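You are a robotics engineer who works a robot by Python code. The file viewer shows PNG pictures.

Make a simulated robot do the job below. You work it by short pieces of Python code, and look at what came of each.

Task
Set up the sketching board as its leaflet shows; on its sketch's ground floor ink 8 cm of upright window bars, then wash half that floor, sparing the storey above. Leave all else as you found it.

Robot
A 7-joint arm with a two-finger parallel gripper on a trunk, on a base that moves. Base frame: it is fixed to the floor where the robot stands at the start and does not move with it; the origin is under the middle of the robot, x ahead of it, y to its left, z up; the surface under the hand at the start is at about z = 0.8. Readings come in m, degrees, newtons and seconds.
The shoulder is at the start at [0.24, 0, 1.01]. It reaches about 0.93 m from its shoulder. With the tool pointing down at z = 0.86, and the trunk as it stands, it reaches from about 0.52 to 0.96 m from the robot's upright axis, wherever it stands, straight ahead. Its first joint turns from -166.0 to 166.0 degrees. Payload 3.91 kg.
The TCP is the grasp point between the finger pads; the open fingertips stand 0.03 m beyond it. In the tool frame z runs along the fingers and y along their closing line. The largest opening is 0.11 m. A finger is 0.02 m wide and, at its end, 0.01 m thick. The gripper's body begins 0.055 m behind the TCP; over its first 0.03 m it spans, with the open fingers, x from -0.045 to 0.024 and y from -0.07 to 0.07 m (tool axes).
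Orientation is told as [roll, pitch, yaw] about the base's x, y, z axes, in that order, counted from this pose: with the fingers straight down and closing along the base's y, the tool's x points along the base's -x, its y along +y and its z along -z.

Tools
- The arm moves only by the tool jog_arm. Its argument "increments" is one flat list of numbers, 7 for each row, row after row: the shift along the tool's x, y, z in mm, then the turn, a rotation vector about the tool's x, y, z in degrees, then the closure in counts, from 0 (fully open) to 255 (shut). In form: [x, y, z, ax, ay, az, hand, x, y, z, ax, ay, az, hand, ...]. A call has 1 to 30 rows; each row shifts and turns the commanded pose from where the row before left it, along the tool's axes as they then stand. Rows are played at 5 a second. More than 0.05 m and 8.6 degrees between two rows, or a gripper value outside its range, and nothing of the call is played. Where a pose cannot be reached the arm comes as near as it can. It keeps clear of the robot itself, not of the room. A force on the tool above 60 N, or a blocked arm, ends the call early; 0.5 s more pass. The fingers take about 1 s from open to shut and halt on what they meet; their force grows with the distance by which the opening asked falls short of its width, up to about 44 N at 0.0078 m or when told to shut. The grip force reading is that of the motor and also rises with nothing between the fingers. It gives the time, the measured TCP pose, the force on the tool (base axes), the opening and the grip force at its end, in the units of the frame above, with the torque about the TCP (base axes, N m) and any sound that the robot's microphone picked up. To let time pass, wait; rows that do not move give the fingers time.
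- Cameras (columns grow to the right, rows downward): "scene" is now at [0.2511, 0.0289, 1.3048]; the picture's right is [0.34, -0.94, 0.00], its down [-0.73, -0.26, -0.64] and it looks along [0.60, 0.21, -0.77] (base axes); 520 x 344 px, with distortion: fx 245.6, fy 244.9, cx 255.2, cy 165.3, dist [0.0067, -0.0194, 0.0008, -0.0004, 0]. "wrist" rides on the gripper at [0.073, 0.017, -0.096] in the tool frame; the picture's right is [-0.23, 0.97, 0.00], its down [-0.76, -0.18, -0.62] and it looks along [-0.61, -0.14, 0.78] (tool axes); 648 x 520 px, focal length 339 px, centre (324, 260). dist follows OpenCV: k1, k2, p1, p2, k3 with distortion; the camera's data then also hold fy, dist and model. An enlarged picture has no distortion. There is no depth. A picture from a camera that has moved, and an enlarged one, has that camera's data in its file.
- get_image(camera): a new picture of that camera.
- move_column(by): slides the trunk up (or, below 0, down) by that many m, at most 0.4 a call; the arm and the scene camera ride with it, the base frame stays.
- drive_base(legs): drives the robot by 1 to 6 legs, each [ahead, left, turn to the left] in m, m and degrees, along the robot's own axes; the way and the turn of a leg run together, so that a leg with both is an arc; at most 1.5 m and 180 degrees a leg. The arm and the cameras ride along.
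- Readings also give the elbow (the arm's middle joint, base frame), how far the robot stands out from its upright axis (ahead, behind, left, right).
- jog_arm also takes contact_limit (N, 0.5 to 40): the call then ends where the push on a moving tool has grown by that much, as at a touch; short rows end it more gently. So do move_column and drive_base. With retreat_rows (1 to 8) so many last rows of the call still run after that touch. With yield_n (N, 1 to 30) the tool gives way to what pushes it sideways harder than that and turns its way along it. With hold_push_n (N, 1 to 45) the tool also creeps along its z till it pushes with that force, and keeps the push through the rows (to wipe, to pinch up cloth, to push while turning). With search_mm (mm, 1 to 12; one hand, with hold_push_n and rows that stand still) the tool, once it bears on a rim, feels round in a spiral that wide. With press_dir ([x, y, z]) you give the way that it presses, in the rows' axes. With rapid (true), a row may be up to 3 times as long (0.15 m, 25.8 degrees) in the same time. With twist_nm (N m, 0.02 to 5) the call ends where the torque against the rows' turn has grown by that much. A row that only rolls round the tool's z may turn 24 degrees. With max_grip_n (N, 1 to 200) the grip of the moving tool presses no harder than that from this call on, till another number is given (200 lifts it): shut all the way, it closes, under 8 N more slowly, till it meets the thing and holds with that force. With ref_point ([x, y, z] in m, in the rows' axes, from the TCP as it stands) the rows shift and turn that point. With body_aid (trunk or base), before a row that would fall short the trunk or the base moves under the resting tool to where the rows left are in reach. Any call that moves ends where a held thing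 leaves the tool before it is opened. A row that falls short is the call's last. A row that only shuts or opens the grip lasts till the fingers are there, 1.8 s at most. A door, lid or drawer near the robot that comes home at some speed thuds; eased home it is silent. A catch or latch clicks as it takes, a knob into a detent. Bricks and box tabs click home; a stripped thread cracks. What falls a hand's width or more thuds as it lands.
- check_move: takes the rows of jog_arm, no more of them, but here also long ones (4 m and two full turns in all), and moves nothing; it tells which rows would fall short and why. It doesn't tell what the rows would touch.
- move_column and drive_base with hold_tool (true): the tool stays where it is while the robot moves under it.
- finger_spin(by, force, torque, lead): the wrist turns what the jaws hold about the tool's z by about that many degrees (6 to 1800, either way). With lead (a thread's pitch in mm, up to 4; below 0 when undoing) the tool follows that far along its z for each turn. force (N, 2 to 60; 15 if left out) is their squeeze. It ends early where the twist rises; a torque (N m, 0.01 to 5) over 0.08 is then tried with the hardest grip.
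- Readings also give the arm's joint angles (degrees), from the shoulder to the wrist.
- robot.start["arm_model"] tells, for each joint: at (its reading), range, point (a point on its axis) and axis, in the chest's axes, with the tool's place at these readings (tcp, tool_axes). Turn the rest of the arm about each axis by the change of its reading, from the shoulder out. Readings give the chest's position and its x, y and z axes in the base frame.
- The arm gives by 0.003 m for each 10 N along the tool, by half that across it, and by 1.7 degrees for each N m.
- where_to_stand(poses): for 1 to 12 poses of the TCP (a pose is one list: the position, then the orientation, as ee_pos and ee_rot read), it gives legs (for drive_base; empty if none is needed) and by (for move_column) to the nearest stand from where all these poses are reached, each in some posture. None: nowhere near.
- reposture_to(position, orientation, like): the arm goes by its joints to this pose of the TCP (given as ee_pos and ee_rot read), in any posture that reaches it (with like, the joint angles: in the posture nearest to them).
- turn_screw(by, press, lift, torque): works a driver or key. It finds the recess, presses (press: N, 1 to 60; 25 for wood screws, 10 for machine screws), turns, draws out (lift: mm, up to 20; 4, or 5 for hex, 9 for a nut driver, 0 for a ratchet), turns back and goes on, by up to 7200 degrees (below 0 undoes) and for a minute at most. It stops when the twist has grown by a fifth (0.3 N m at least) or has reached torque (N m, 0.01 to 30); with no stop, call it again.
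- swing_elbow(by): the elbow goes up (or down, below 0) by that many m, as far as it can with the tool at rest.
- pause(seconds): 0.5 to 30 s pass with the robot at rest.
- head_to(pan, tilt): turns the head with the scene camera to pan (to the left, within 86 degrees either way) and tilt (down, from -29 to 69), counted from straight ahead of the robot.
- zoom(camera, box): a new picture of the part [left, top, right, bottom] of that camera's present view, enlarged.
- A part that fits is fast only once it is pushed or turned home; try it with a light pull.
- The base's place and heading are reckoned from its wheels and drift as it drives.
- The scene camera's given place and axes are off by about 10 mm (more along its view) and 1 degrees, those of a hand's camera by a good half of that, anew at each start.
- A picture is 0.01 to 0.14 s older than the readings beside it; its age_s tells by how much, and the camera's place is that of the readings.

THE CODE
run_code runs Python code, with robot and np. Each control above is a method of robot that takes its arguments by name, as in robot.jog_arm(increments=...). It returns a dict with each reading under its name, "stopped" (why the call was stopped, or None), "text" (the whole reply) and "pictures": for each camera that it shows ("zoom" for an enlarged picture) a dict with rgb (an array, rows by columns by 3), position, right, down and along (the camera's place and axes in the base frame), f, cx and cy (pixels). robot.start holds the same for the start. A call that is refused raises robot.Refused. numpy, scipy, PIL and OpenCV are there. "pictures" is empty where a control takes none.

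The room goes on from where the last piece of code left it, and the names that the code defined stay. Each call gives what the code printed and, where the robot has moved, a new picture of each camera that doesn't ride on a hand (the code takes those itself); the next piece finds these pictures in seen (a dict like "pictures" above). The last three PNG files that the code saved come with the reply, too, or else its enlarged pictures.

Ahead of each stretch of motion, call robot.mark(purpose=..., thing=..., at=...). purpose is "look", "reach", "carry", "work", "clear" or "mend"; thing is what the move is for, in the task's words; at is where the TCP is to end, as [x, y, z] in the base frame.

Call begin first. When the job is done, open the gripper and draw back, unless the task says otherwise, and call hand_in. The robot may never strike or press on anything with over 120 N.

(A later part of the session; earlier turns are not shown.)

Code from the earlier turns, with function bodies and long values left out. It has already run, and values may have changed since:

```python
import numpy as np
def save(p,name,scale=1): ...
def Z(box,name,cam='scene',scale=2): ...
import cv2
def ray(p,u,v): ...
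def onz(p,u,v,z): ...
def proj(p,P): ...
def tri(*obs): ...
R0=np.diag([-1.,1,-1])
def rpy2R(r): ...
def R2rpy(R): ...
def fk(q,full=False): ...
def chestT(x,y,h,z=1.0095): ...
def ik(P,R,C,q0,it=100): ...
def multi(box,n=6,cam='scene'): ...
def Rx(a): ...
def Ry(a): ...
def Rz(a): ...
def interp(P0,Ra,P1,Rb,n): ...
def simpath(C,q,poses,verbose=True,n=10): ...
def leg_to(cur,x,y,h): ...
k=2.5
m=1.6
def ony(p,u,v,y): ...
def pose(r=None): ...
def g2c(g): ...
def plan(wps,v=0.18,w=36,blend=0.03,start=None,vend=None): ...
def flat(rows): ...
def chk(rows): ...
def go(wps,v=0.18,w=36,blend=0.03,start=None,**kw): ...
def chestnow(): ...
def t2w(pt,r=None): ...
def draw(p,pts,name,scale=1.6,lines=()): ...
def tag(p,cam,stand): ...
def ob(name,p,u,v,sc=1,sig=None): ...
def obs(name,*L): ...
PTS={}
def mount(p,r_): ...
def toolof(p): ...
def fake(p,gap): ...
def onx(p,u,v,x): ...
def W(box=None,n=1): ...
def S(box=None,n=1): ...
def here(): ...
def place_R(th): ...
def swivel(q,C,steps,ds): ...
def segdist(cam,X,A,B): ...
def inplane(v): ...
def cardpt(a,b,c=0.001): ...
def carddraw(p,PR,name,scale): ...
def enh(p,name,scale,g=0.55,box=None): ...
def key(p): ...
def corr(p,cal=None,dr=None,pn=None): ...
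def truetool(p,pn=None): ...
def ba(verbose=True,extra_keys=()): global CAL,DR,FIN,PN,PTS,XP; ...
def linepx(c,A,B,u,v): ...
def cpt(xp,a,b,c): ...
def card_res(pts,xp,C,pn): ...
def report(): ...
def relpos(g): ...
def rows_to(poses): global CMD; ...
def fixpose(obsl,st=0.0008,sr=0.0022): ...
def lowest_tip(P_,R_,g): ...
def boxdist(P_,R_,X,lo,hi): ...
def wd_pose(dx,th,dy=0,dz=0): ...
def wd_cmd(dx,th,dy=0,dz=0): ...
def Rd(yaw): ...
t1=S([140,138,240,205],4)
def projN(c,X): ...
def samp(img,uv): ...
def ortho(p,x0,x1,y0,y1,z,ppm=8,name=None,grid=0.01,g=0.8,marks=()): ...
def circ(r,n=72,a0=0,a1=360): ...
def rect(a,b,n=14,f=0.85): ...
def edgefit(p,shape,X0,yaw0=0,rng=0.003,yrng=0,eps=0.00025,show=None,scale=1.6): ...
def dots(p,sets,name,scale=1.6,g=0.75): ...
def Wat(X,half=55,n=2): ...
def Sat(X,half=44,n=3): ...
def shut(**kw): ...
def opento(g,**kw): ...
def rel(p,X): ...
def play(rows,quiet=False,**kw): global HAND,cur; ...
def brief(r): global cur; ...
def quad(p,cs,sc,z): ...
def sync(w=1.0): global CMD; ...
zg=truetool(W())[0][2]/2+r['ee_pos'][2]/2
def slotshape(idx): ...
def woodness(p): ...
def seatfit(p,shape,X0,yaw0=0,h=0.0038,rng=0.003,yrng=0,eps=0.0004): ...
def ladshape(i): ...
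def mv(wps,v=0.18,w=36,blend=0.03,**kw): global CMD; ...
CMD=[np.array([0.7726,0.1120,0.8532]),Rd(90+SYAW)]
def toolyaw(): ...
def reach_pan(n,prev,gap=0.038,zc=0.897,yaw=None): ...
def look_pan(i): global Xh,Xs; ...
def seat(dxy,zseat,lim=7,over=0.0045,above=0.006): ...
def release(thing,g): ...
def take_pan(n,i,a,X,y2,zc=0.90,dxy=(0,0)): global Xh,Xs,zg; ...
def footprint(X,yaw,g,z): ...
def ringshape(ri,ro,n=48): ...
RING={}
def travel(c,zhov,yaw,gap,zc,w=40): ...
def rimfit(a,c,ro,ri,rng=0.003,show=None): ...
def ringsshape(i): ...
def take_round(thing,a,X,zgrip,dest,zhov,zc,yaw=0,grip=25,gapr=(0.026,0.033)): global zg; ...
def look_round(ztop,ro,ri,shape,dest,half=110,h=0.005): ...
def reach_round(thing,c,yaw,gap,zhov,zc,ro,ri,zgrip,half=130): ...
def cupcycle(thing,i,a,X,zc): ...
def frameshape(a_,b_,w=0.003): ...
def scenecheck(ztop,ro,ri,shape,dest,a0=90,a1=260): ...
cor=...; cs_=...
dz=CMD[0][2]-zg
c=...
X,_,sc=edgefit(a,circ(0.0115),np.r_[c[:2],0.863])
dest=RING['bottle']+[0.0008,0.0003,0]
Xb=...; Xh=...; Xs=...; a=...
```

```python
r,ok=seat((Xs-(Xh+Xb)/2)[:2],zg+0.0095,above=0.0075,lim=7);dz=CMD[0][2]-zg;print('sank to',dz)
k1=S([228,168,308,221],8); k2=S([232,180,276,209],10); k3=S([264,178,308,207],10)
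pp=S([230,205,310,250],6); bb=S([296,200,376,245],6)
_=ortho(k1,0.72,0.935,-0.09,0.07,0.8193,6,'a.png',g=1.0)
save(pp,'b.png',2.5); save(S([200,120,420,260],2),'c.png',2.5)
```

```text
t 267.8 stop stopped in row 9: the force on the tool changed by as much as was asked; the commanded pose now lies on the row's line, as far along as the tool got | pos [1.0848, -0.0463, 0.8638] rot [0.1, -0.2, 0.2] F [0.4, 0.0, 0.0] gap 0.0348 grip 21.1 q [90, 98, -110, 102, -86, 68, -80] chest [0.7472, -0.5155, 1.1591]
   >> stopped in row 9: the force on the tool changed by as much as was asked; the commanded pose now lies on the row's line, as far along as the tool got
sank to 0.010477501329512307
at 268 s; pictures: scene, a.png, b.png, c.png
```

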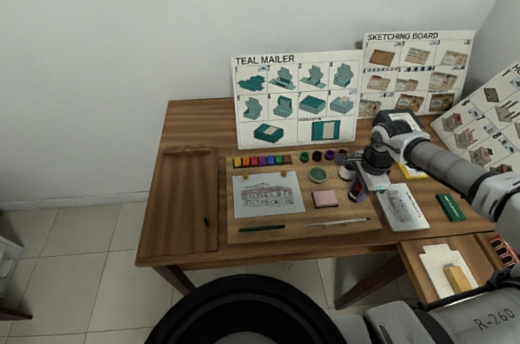

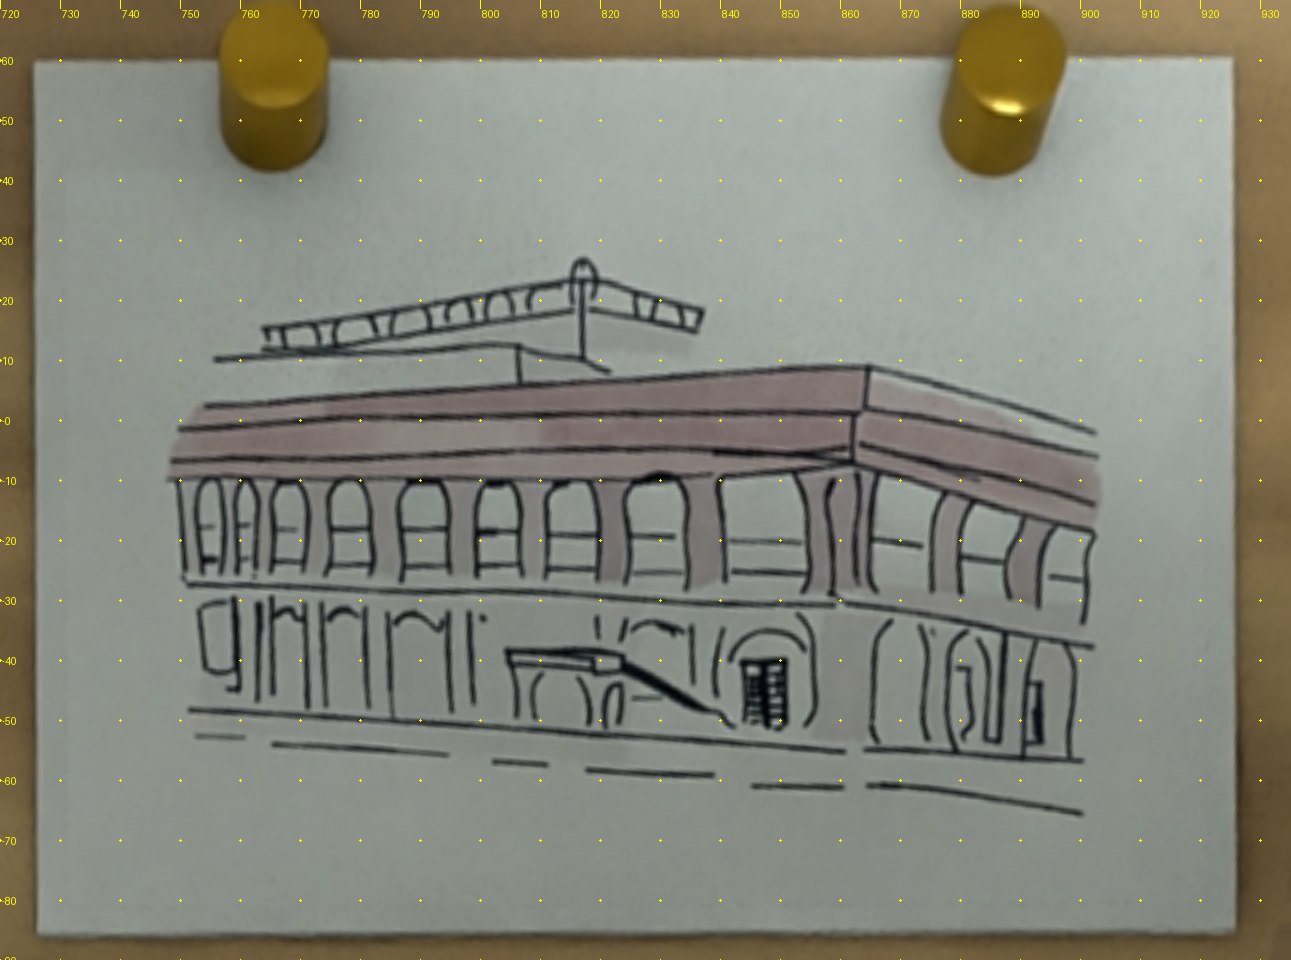

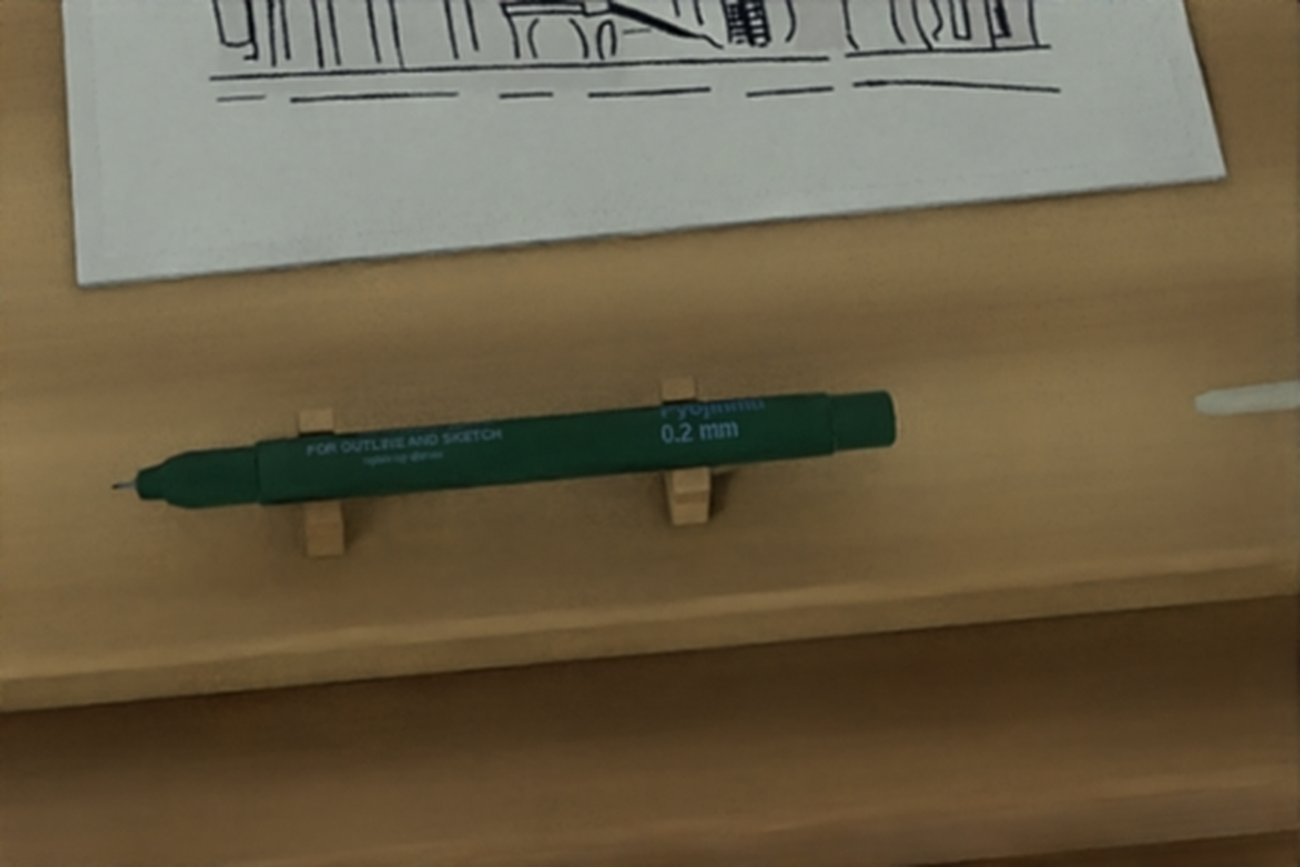

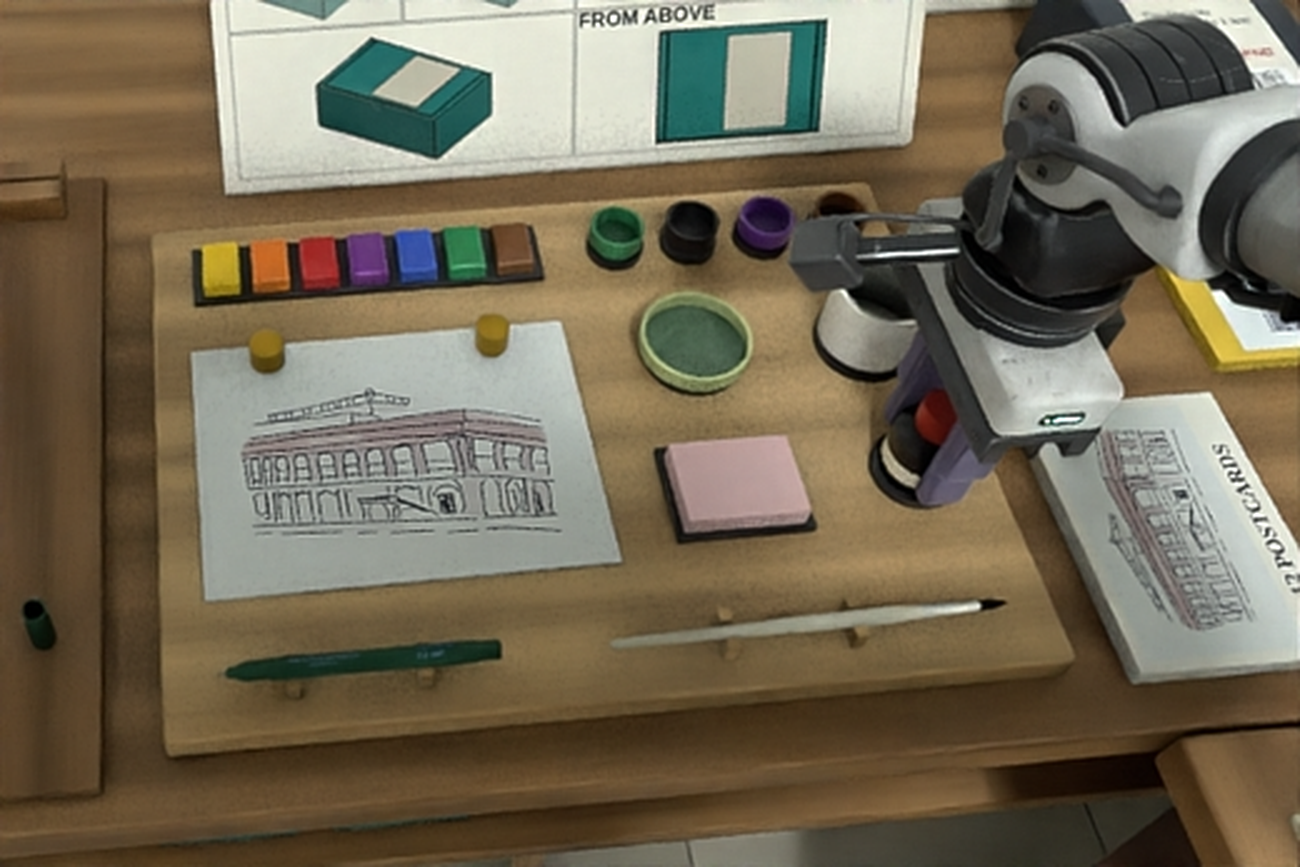

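```python
Rpen=Rz(-0.35)@Ry(45)@R0; Gpen=np.array([0.8095,-0.127,0.848])
P0=CMD[0]
wps=[(np.r_[P0[:2],0.912],),(np.r_[P0[:2],0.925]+[-0.03,-0.012,0],),(Gpen+[0.035,0,0.065],Rpen,g2c(0.03)),(Gpen+[0.012,0,0.03],None,None,0.07)]
chk(plan(wps+[(Gpen,)],start=CMD))
release('ink bottle',0.05)
robot.mark(purpose='reach',thing='pen',at=list(Gpen))
r=mv(wps,w=40);sync(0.6)
a=W([220,0,440,260],3); enh(a,'a.png',1.6,0.7)
b=Sat([0.79,-0.127,0.835],42,5); enh(b,'b.png',2.5,0.8)
```

```text
14 rows: every row is in reach
t 271.5 stop None | pos [0.8186, -0.1281, 0.8777] rot [0.3, 45.0, -0.1] F [0.9, -0.2, -0.9] gap 0.0299 grip 0.2 q [102, 82, -109, 127, -64, 63, -77] chest [0.7473, -0.5155, 1.1592]
at 271 s; pictures: scene, a.png, b.png
```

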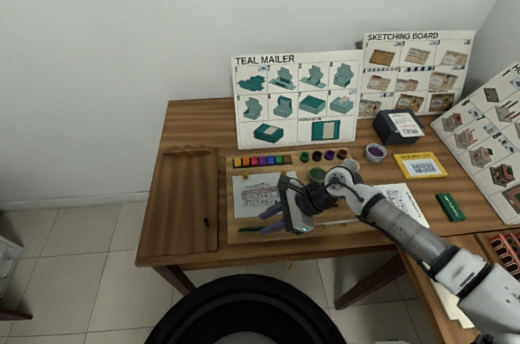

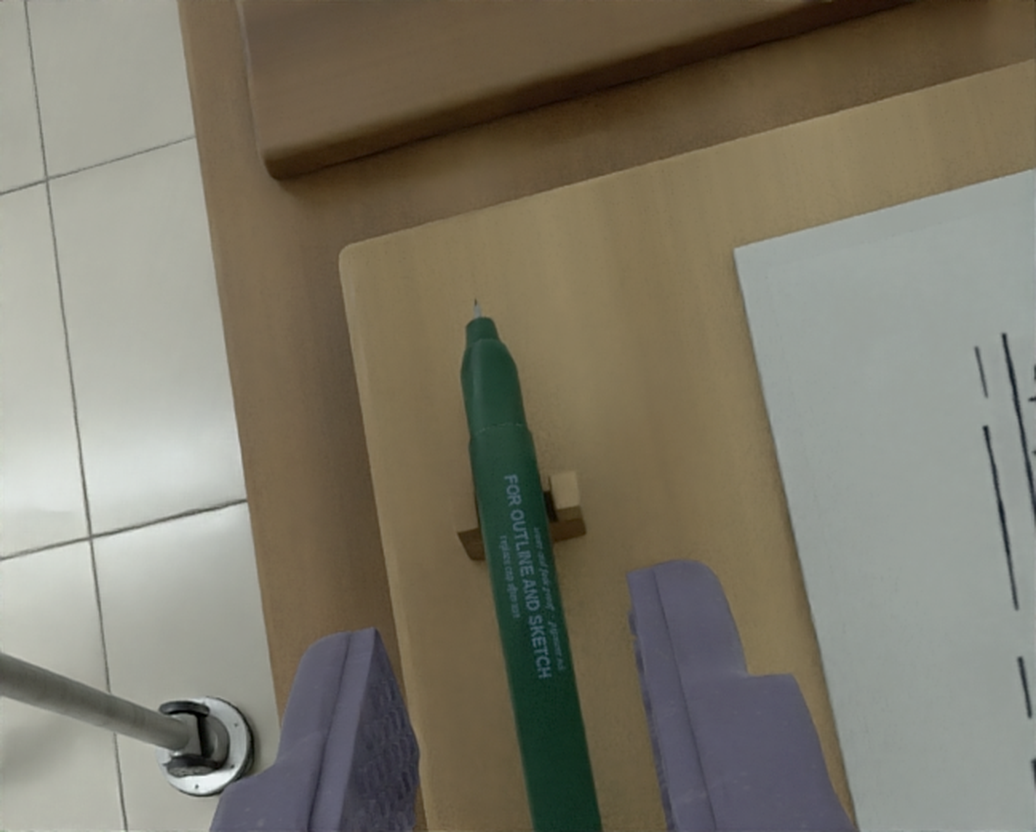

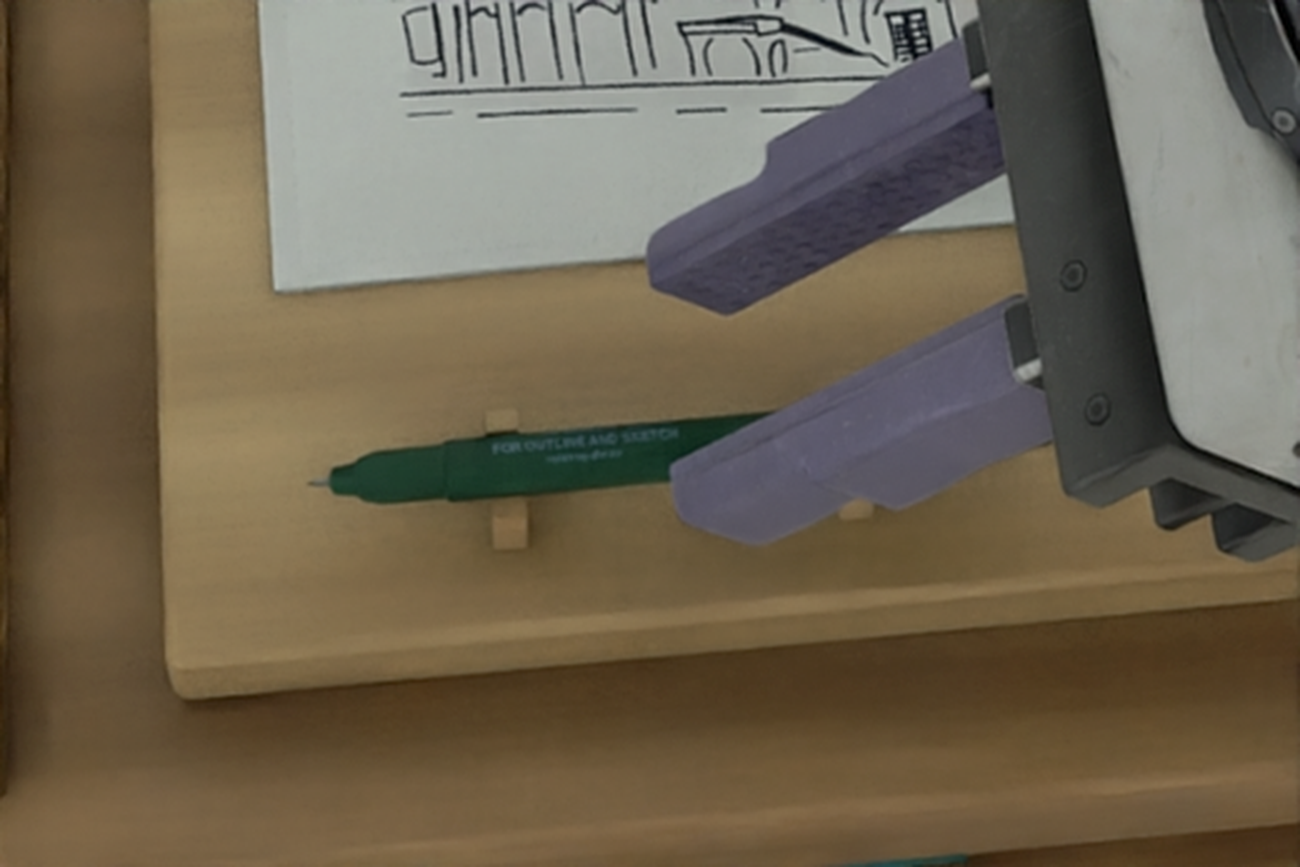

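```python
tipW,e=tri((corr(a),476/m,298/m),(corr(b),308/k,484/k));print('nib',tipW,e)
print('shoulder',tri((corr(a),498/m,428/m),(corr(b),446/k,469/k)))
for u,v in ((498,430),(540,690),(563,825)):print(onz(corr(a),u/m,v/m,tipW[2]))
Pt,Rt=truetool(a);print(Pt,CMD[0])
pen_a=a;pen_b=b
```

```text
nib [ 0.7312 -0.1269  0.8284] [0.0004, 0.0004]
shoulder (array([ 0.7547, -0.1271,  0.8303]), [0.0002, 0.0002])
[ 0.7542 -0.1274  0.8284]
[ 0.7967 -0.128   0.8284]
[ 0.8178 -0.1282  0.8284]
[ 0.8206 -0.1282  0.8765] [ 0.8204 -0.1277  0.8775]
at 271 s; pictures: none, as the robot has not moved
```

```python
Gpen=np.array([0.8095,-0.1271,0.8485])
r=mv([(Gpen+[0.001,0,0.012],None,None,0.06),(Gpen,None,None,0.04)],blend=0.02)
r=shut(max_grip_n=40)
a=W([220,0,440,260],2); Pg_,Rg_=truetool(a); Gpen_meas=(Pg_+np.array(r['ee_pos']))/2
nib=Rg_.T@(onz(corr(a),0,0,0.829)*0+np.array([0.7315,-0.127,0.829])-Gpen_meas); nib[1]=0; print(Gpen_meas,nib)
dots(a,[Pg_+Rg_@nib],'a.png')
Rw=Ry(-20)@R0
def tippose(T,R,tip): return np.array(T)-R@tip
robot.mark(purpose='carry',thing='pen',at=list(tippose([0.79,-0.040,0.831],Rw,nib)))
r=mv([(Gpen+[0,0,0.035],None,None,0.08),(tippose([0.775,-0.07,0.86],Ry(-5)@R0,nib),Ry(-5)@R0),(tippose([0.7883,-0.036,0.8313],Rw,nib),Rw,None,0.06)]);sync(0.6)
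a=Wat(t2w(nib),60,3); b=Sat(t2w(nib),25,6); dots(a,[truetool(a)[0]+truetool(a)[1]@nib],'b.png'); dots(b,[t2w(nib)],'c.png',2.5)
```

```text
t 272.7 stop None | pos [0.8085, -0.1276, 0.848] rot [0.2, 45.0, -0.1] F [0.5, 0.3, 0.3] gap 0.0299 grip 0.1 q [100, 80, -113, 126, -68, 60, -77] chest [0.7473, -0.5154, 1.1591]
t 273.7 stop None | pos [0.8087, -0.1271, 0.848] rot [0.3, 45.0, -0.1] F [0.3, 1.4, -0.3] gap 0.0088 grip 43.9 q [100, 80, -113, 126, -68, 60, -77] chest [0.7473, -0.5153, 1.1591]
   >> mean force: [0.08, 1.02, 0.27]
[ 0.8087 -0.1276  0.848 ] [0.0412 0.     0.0681]
t 277.2 stop None | pos [0.8042, -0.0367, 0.9098] rot [0.0, -20.0, 0.0] F [-0.3, 0.6, -0.4] gap 0.0088 grip 44.0 q [56, 109, -111, 127, -94, 81, -21] chest [0.7476, -0.5158, 1.1606]
at 277 s; pictures: scene, a.png, b.png, c.png
```

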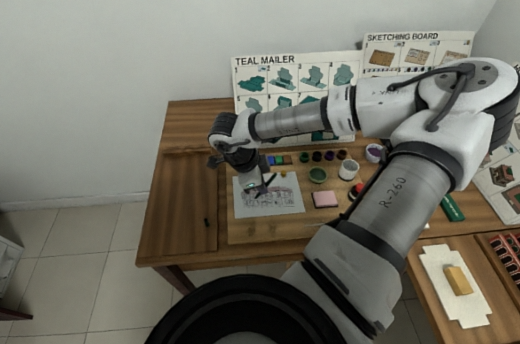

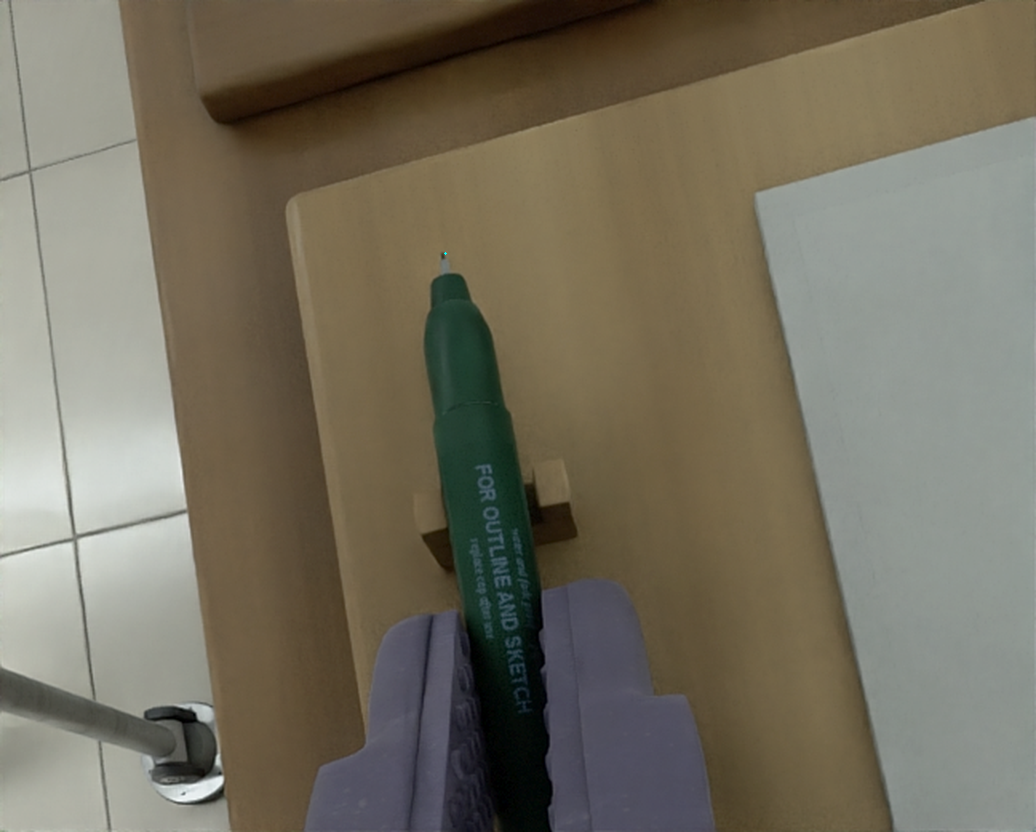

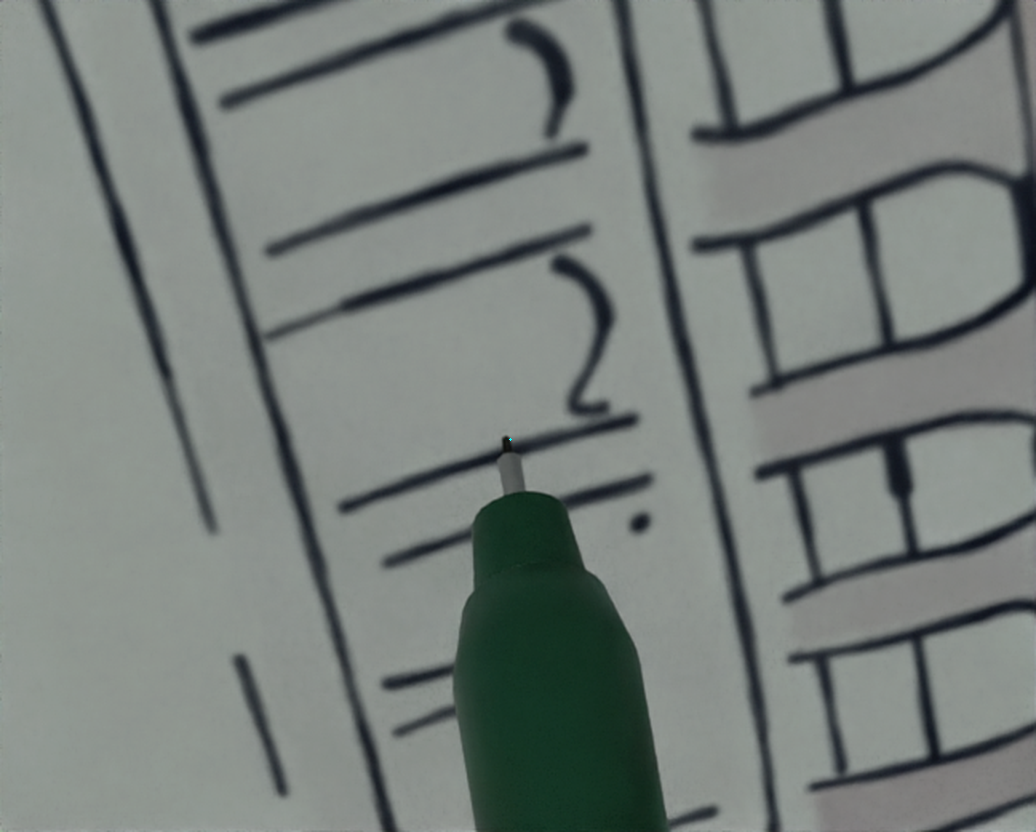

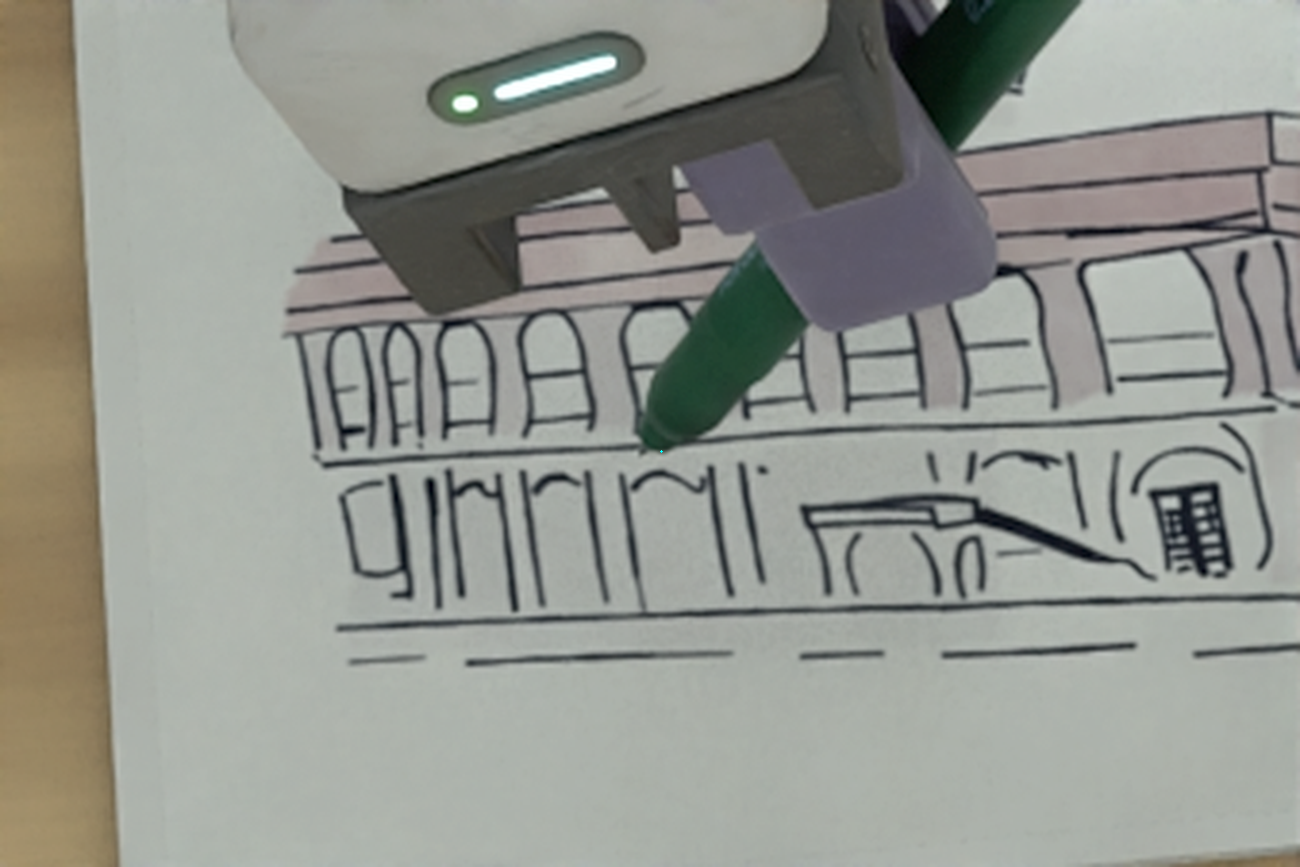

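```python
ZPAP=0.8193
RX0,RX1,RY0,RY1,PPM=0.735,0.915,-0.075,0.035,8
def gray(a): return a.mean(-1).astype(np.float32)
REFC=ortho(k1,RX0,RX1,RY0,RY1,ZPAP,PPM)
def lines(a):
    g=gray(a);bg=cv2.morphologyEx(g,cv2.MORPH_CLOSE,np.ones((17,17),np.uint8));return cv2.GaussianBlur(np.clip((bg-g)/(bg+10),0,1),(0,0),1.5)
REFL=lines(REFC)
def register(p,x0,x1,y0,y1,rng=0.005):
    """offset (picture's world - paper frame) on the paper, from the sketch's lines"""
    T=lines(ortho(p,x0,x1,y0,y1,ZPAP,PPM))
    i0=int(round((RY1-y1-rng)*1000*PPM));j0=int(round((x0-RX0-rng)*1000*PPM));n=int(round(2*rng*1000*PPM))
    Rr=np.pad(REFL,100)[i0+100:i0+100+T.shape[0]+n,j0+100:j0+100+T.shape[1]+n]
    M=cv2.matchTemplate(Rr,T,cv2.TM_CCOEFF_NORMED);i,j=np.unravel_index(M.argmax(),M.shape)
    xr=RX0+(j0+j)/1000/PPM;yr=RY1-(i0+i)/1000/PPM
    return np.array([x0-xr,y1-yr,0]),float(M.max())
def shifted(p,off):
    c=corr(p);c['position']=c['position']-off;return c
oa,sa=register(a,0.772,0.796,-0.055,-0.02);ob_,sb=register(b,0.75,0.83,-0.06,-0.03);print(oa,sa,ob_,sb)
N,e=tri((shifted(a,oa),505/m,435/m),(shifted(b,ob_),638/k,455/k));print('nib in paper frame',N,e)
Pt,Rt=truetool(a);print('model',Pt+Rt@nib-oa,'cmd',CMD[0]+CMD[1]@nib)
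_=ortho(k2,0.745,0.815,-0.058,-0.022,ZPAP,16,'a.png',0.005,1.0)
_=ortho(k3,0.835,0.905,-0.062,-0.026,ZPAP,16,'b.png',0.005,1.0)
```

```text
[0.0026 0.0001 0.    ] 0.8635813593864441 [0.     0.0001 0.    ] 0.9894376993179321
nib in paper frame [ 0.7861 -0.0376  0.8327] [0.0, 0.0]
model [ 0.7868 -0.0374  0.8321] cmd [ 0.7888 -0.0366  0.8317]
at 277 s; pictures: a.png, b.png
```

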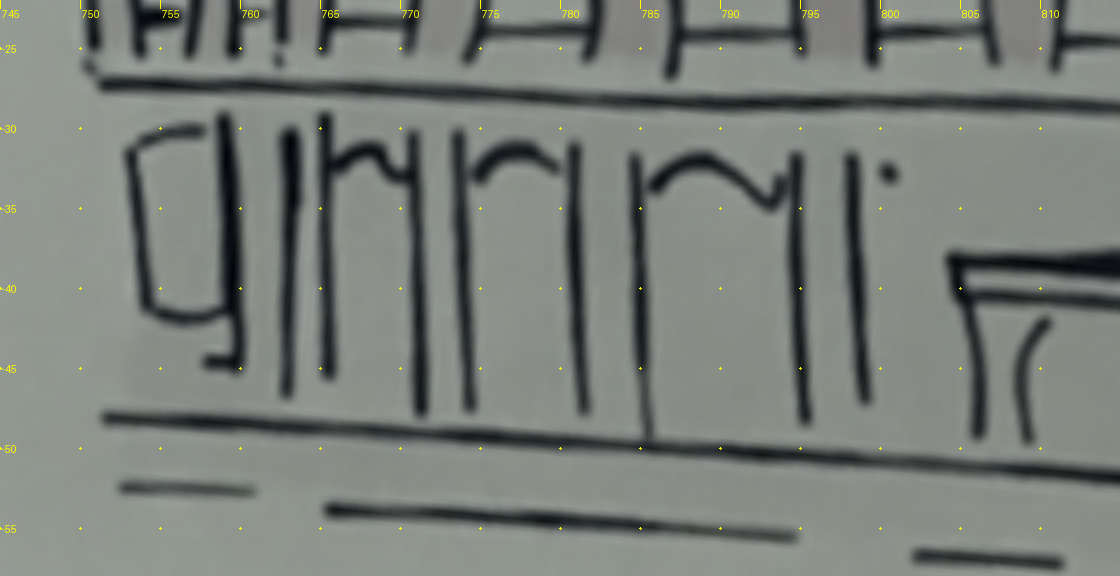

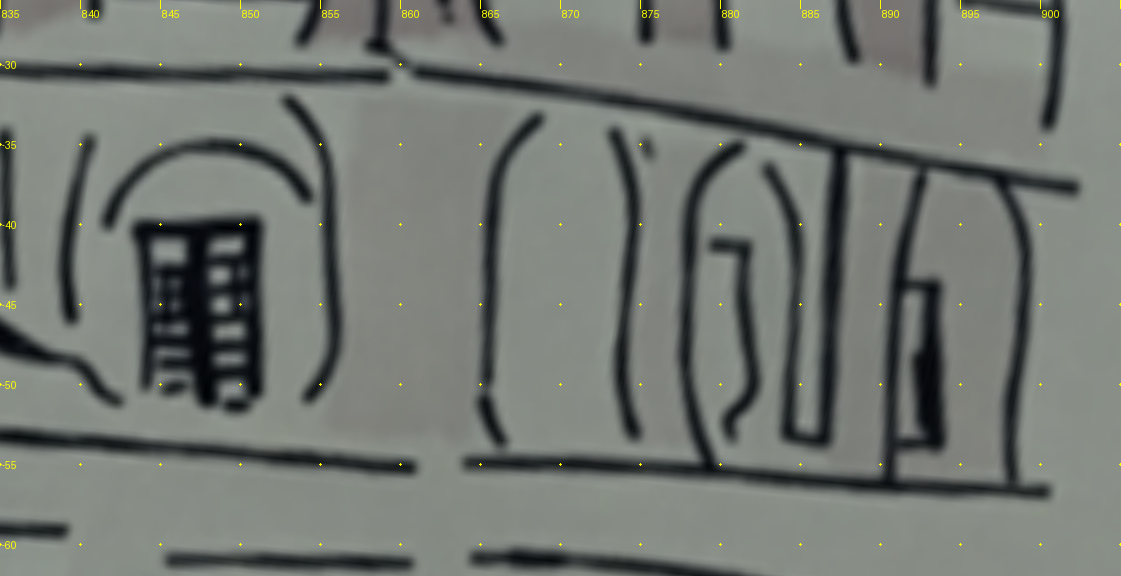

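```python
NOFF=N-(CMD[0]+CMD[1]@nib); print(NOFF)
def nibcmd(x,y,z): return np.array([x,y,z])-NOFF-Rw@nib
robot.mark(purpose='work',thing='window bars on the ground floor',at=list(nibcmd(0.7917,-0.048,ZPAP)))
r=mv([(nibcmd(0.7917,-0.0352,ZPAP+0.003),None,None,0.03)],blend=0.02,quiet=True)
top=CMD[0].copy()
rows=rows_to([(top-[0,0,0.0004*i],None,255) for i in range(1,16)])
r=play(rows,contact_limit=1.5)
print(r['text'])
a=Wat(t2w(nib),50,3); b=Sat(t2w(nib),20,6); save(a,'a.png',1.6); save(b,'b.png',2)
oa,sa=register(a,0.775,0.790,-0.052,-0.022);print(oa,sa,truetool(a)[0]+truetool(a)[1]@nib-oa)
```

```text
[-0.0027 -0.001   0.0011]
t 280.7 stop stopped in row 10: the force on the tool changed by as much as was asked; the commanded pose now lies on the row's line, as far along as the tool got | pos [0.8086, -0.0333, 0.8967] rot [0.0, -19.9, 0.0] F [-0.5, -0.3, -0.2] gap 0.0088 grip 43.9 q [56, 108, -112, 126, -96, 80, -21] chest [0.7476, -0.5159, 1.1606]
   >> stopped in row 10: the force on the tool changed by as much as was asked; the commanded pose now lies on the row's line, as far along as the tool got
t: 280.7
ee_pos: [0.8086, -0.0333, 0.8967]
ee_rot: [0.0, -19.9, 0.0]
contact_force: [-0.5, -0.3, -0.2]
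moment: [-0.02, -0.01, 0.0]
finger_gap: 0.0088
grip_force: 43.9
joint angles: [55.7, 108.0, -112.5, 126.4, -95.9, 80.0, -20.8]
elbow: [1.0145, -0.1939, 1.2588]
joints allow a turn about the tool's z of: [190.0, -150.0]
trunk travel left (down, up): [-0.676, 0.006]
robot x, y, heading: [0.7481, -0.6569, 89.9]
stands out: [0.677, 0.34, 0.34, 0.344]
chest position: [0.7476, -0.5159, 1.1606]
chest axes: [[0.0021, 1.0, 0.0], [-1.0, 0.0021, 0.0], [0.0, 0.0, 1.0]]
head pan, tilt: [-4.9, 51.9]
stopped in row 10: the force on the tool changed by as much as was asked; the commanded pose now lies on the row's line, as far along as the tool got
[0.0019 0.0008 0.    ] 0.9239965677261353 [ 0.7919 -0.0355  0.8185]
at 281 s; pictures: scene, a.png, b.png
```

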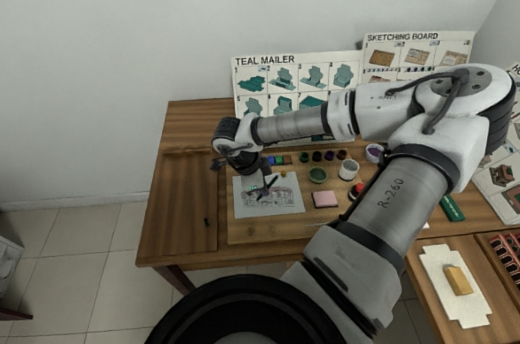

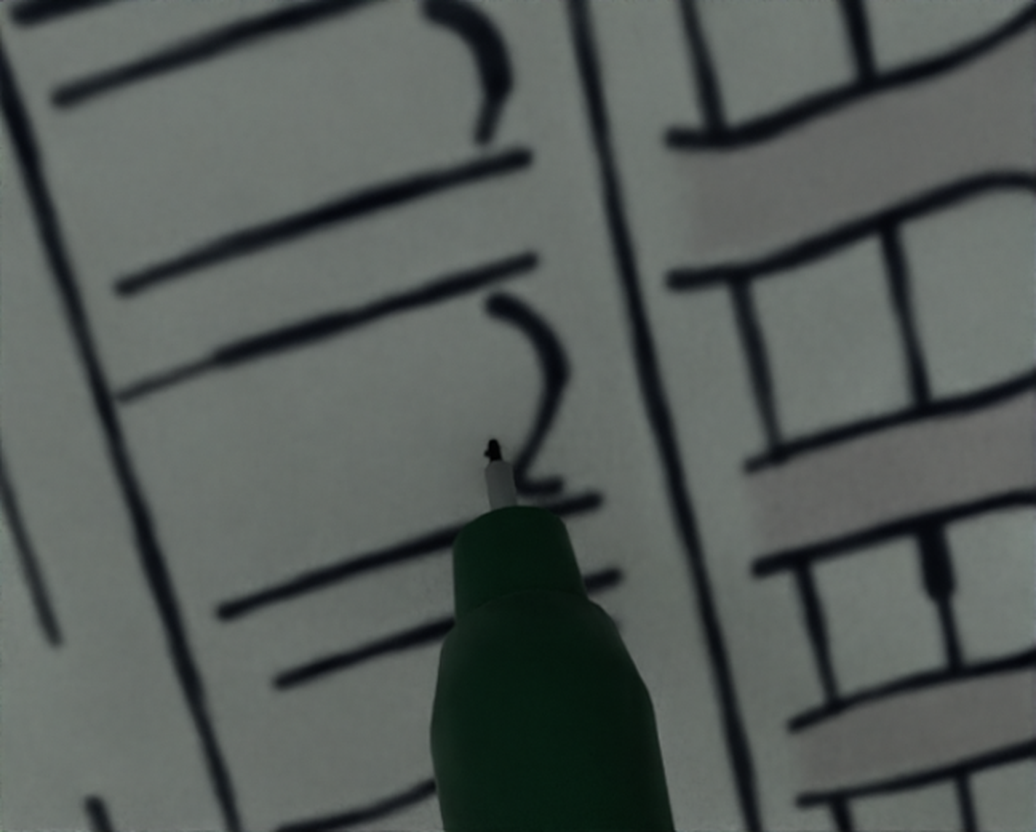

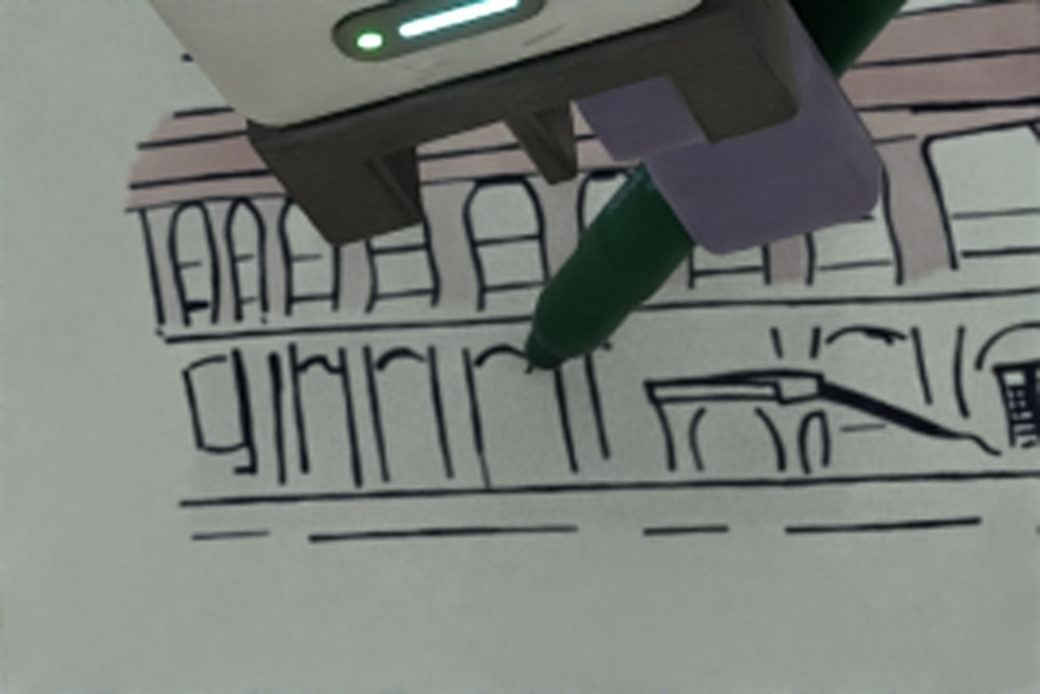

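```python
CMD=[top-[0,0,0.0033],Rw]
DOWN=[float(x) for x in Rw.T@np.array([0,0,-1.0])]
def stroke(L,push=1.5,pre=2,step=0.002):
    p0=CMD[0].copy();n=int(np.ceil(abs(L)/step))
    rows=rows_to([(p0,None,255)]*pre+[(p0+[0,-L*i/n,0],None,255) for i in range(1,n+1)]+[(p0+[0,-L,0],None,255)]*2)
    return play(rows,hold_push_n=push,press_dir=DOWN)
r=stroke(0.0130)
a=Wat(t2w(nib)+[0,0.006,0],50,3); save(a,'a.png',1.6)
oa,sa=register(a,0.775,0.790,-0.052,-0.022);print(oa,sa,truetool(a)[0]+truetool(a)[1]@nib-oa)
```

```text
t 283.1 stop None | pos [0.8093, -0.0471, 0.8968] rot [0.0, -19.9, -0.1] F [0.7, 1.0, 3.2] gap 0.0088 grip 44.7 q [56, 108, -113, 129, -96, 80, -19] chest [0.7476, -0.5161, 1.1607]
   >> mean force: [0.02, 0.42, 1.51]
[0.002  0.0003 0.    ] 0.7876940965652466 [ 0.7909 -0.0481  0.8193]
at 283 s; pictures: scene, a.png
```

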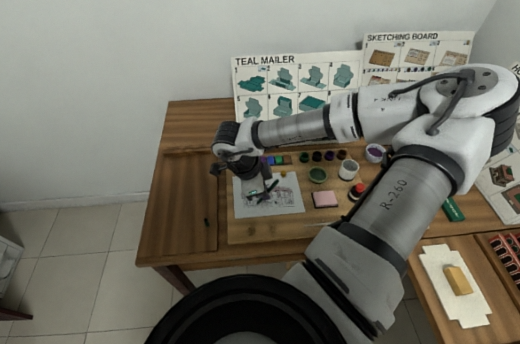

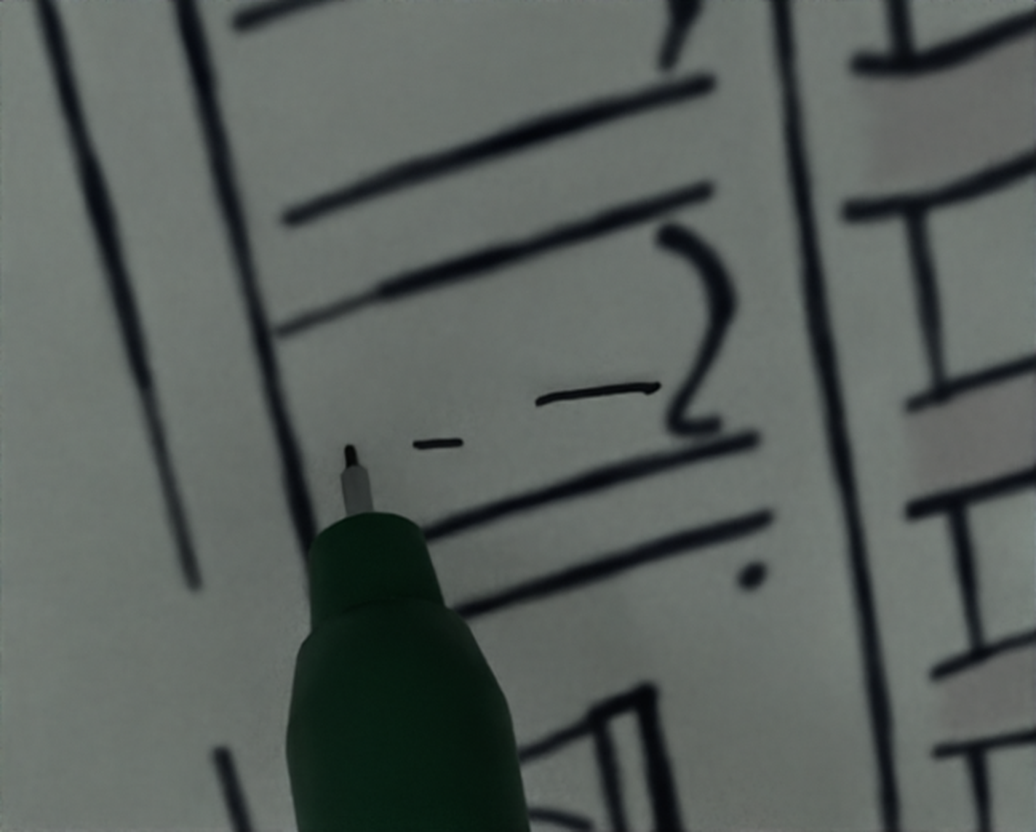

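```python
r=robot.pause(seconds=1.0); brief(r)
```

```text
t 284.1 stop None | pos [0.8093, -0.0471, 0.8968] rot [0.1, -20.1, -0.1] F [0.8, -0.4, 2.7] gap 0.0088 grip 44.2 q [56, 108, -113, 129, -96, 80, -19] chest [0.7476, -0.516, 1.1607]
   >> mean force: [0.8, 0.31, 3.09]
at 284 s; pictures: scene
```

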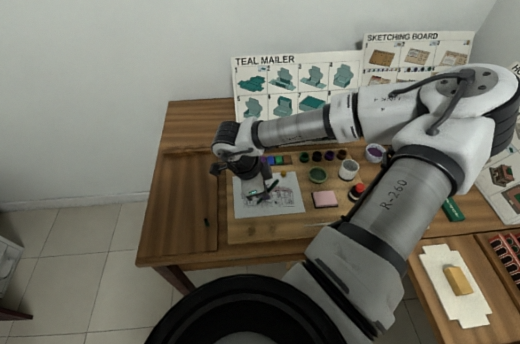

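```python
robot.mark(purpose='mend',thing='window bars on the ground floor',at=list(CMD[0]+[0,0.013,0]))
def stroke2(L,step=0.0016,dx=0,dz=0,post=3):
    p0=CMD[0].copy();n=int(np.ceil(abs(L)/step));e=np.array([dx,-L,dz])
    return play(rows_to([(p0+e*i/n,None,255) for i in range(1,n+1)]+[(p0+e,None,255)]*post))
r=stroke2(-0.0132)
a=Wat(t2w(nib)+[0,-0.006,0],50,3); save(a,'a.png',1.6)
oa,sa=register(a,0.775,0.790,-0.052,-0.022);print(oa,sa,truetool(a)[0]+truetool(a)[1]@nib-oa)
```

```text
t 286.6 stop None | pos [0.809, -0.0344, 0.8972] rot [-0.2, -19.8, 0.1] F [1.2, -2.4, 2.9] gap 0.0088 grip 43.6 q [55, 108, -113, 126, -96, 80, -21] chest [0.7476, -0.5161, 1.1607]
   >> mean force: [0.25, -1.64, 3.37]
[0.0028 0.0011 0.    ] 0.8195027709007263 [ 0.7911 -0.0351  0.8182]
at 287 s; pictures: scene, a.png
```

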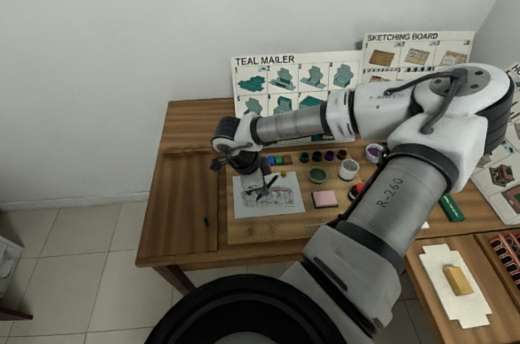

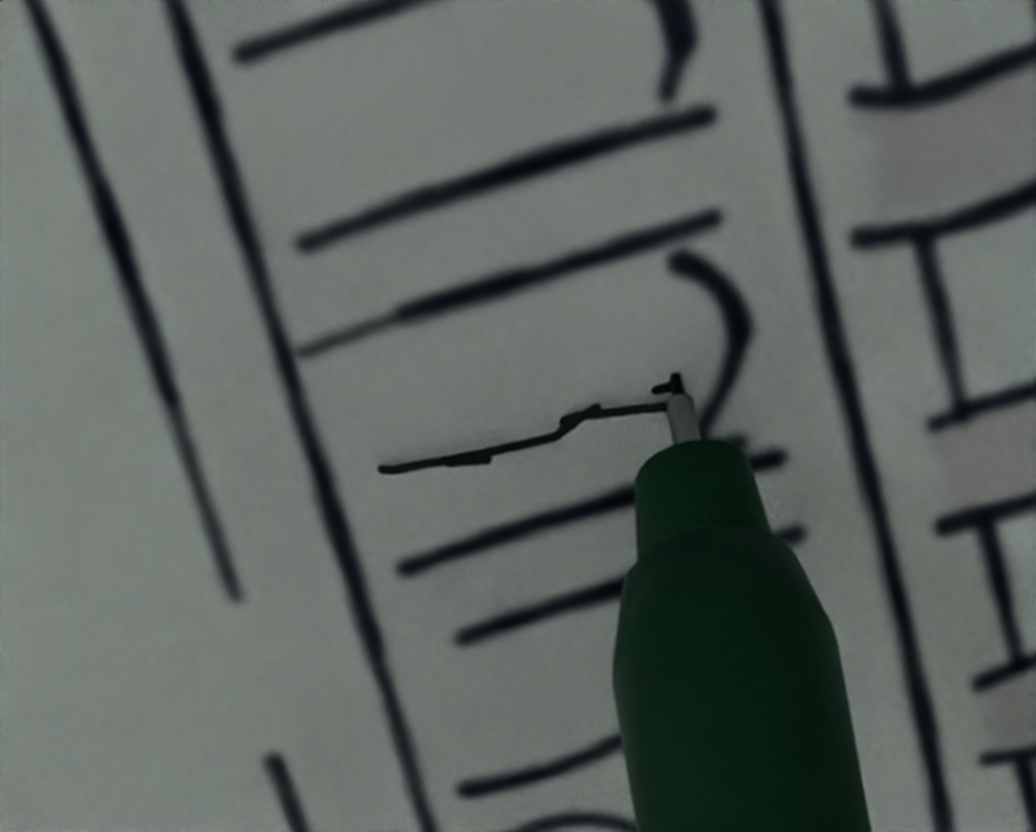

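```python
ZDRAW=CMD[0][2]-0.0002
REL=np.array([0.7914,-0.0348])-CMD[0][:2]   # paper = commanded + REL
def pcmd(x,y,z): return np.r_[np.array([x,y])-REL,z]
def bar(x,y0,y1,n=4,lift=0.005):
    p=CMD[0].copy();A=pcmd(x,y0,ZDRAW);B=pcmd(x,y1,ZDRAW);up=np.array([0,0,lift])
    poses=[]
    if p[2]<ZDRAW+0.003: poses+=[(p+up*0.6,None,255)];p=p+up
    d=np.linalg.norm((A+up-p));nn=max(2,int(np.ceil(d/0.012))+1)
    poses+=[(p+(A+up-p)*(0.5-0.5*np.cos(np.pi*i/nn)),None,255) for i in range(1,nn+1)]
    poses+=[(A+up*0.55,None,255),(A+up*0.22,None,255),(A,None,255),(A,None,255)]
    poses+=[(A+(B-A)*i/n,None,255) for i in range(1,n+1)]+[(B,None,255)]*3
    return play(rows_to(poses))
robot.mark(purpose='work',thing='window bars on the ground floor',at=list(pcmd(0.7882,-0.048,ZDRAW)))
r=bar(0.7882,-0.0336,-0.0480)
a=Wat(t2w(nib)+[0,0.006,0],50,3); save(a,'a.png',1.6)
oa,sa=register(a,0.770,0.786,-0.052,-0.022);print(oa,sa,truetool(a)[0]+truetool(a)[1]@nib-oa)
```

```text
t 289.5 stop None | pos [0.8064, -0.0467, 0.8958] rot [0.2, -19.8, -0.1] F [0.2, 2.4, 4.0] gap 0.0088 grip 43.8 q [56, 108, -113, 129, -96, 80, -19] chest [0.7476, -0.516, 1.1607]
   >> mean force: [-0.56, 1.04, 3.63]
[0.0011 0.0005 0.    ] 0.7403285503387451 [ 0.7897 -0.048   0.8166]
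at 290 s; pictures: scene, a.png
```

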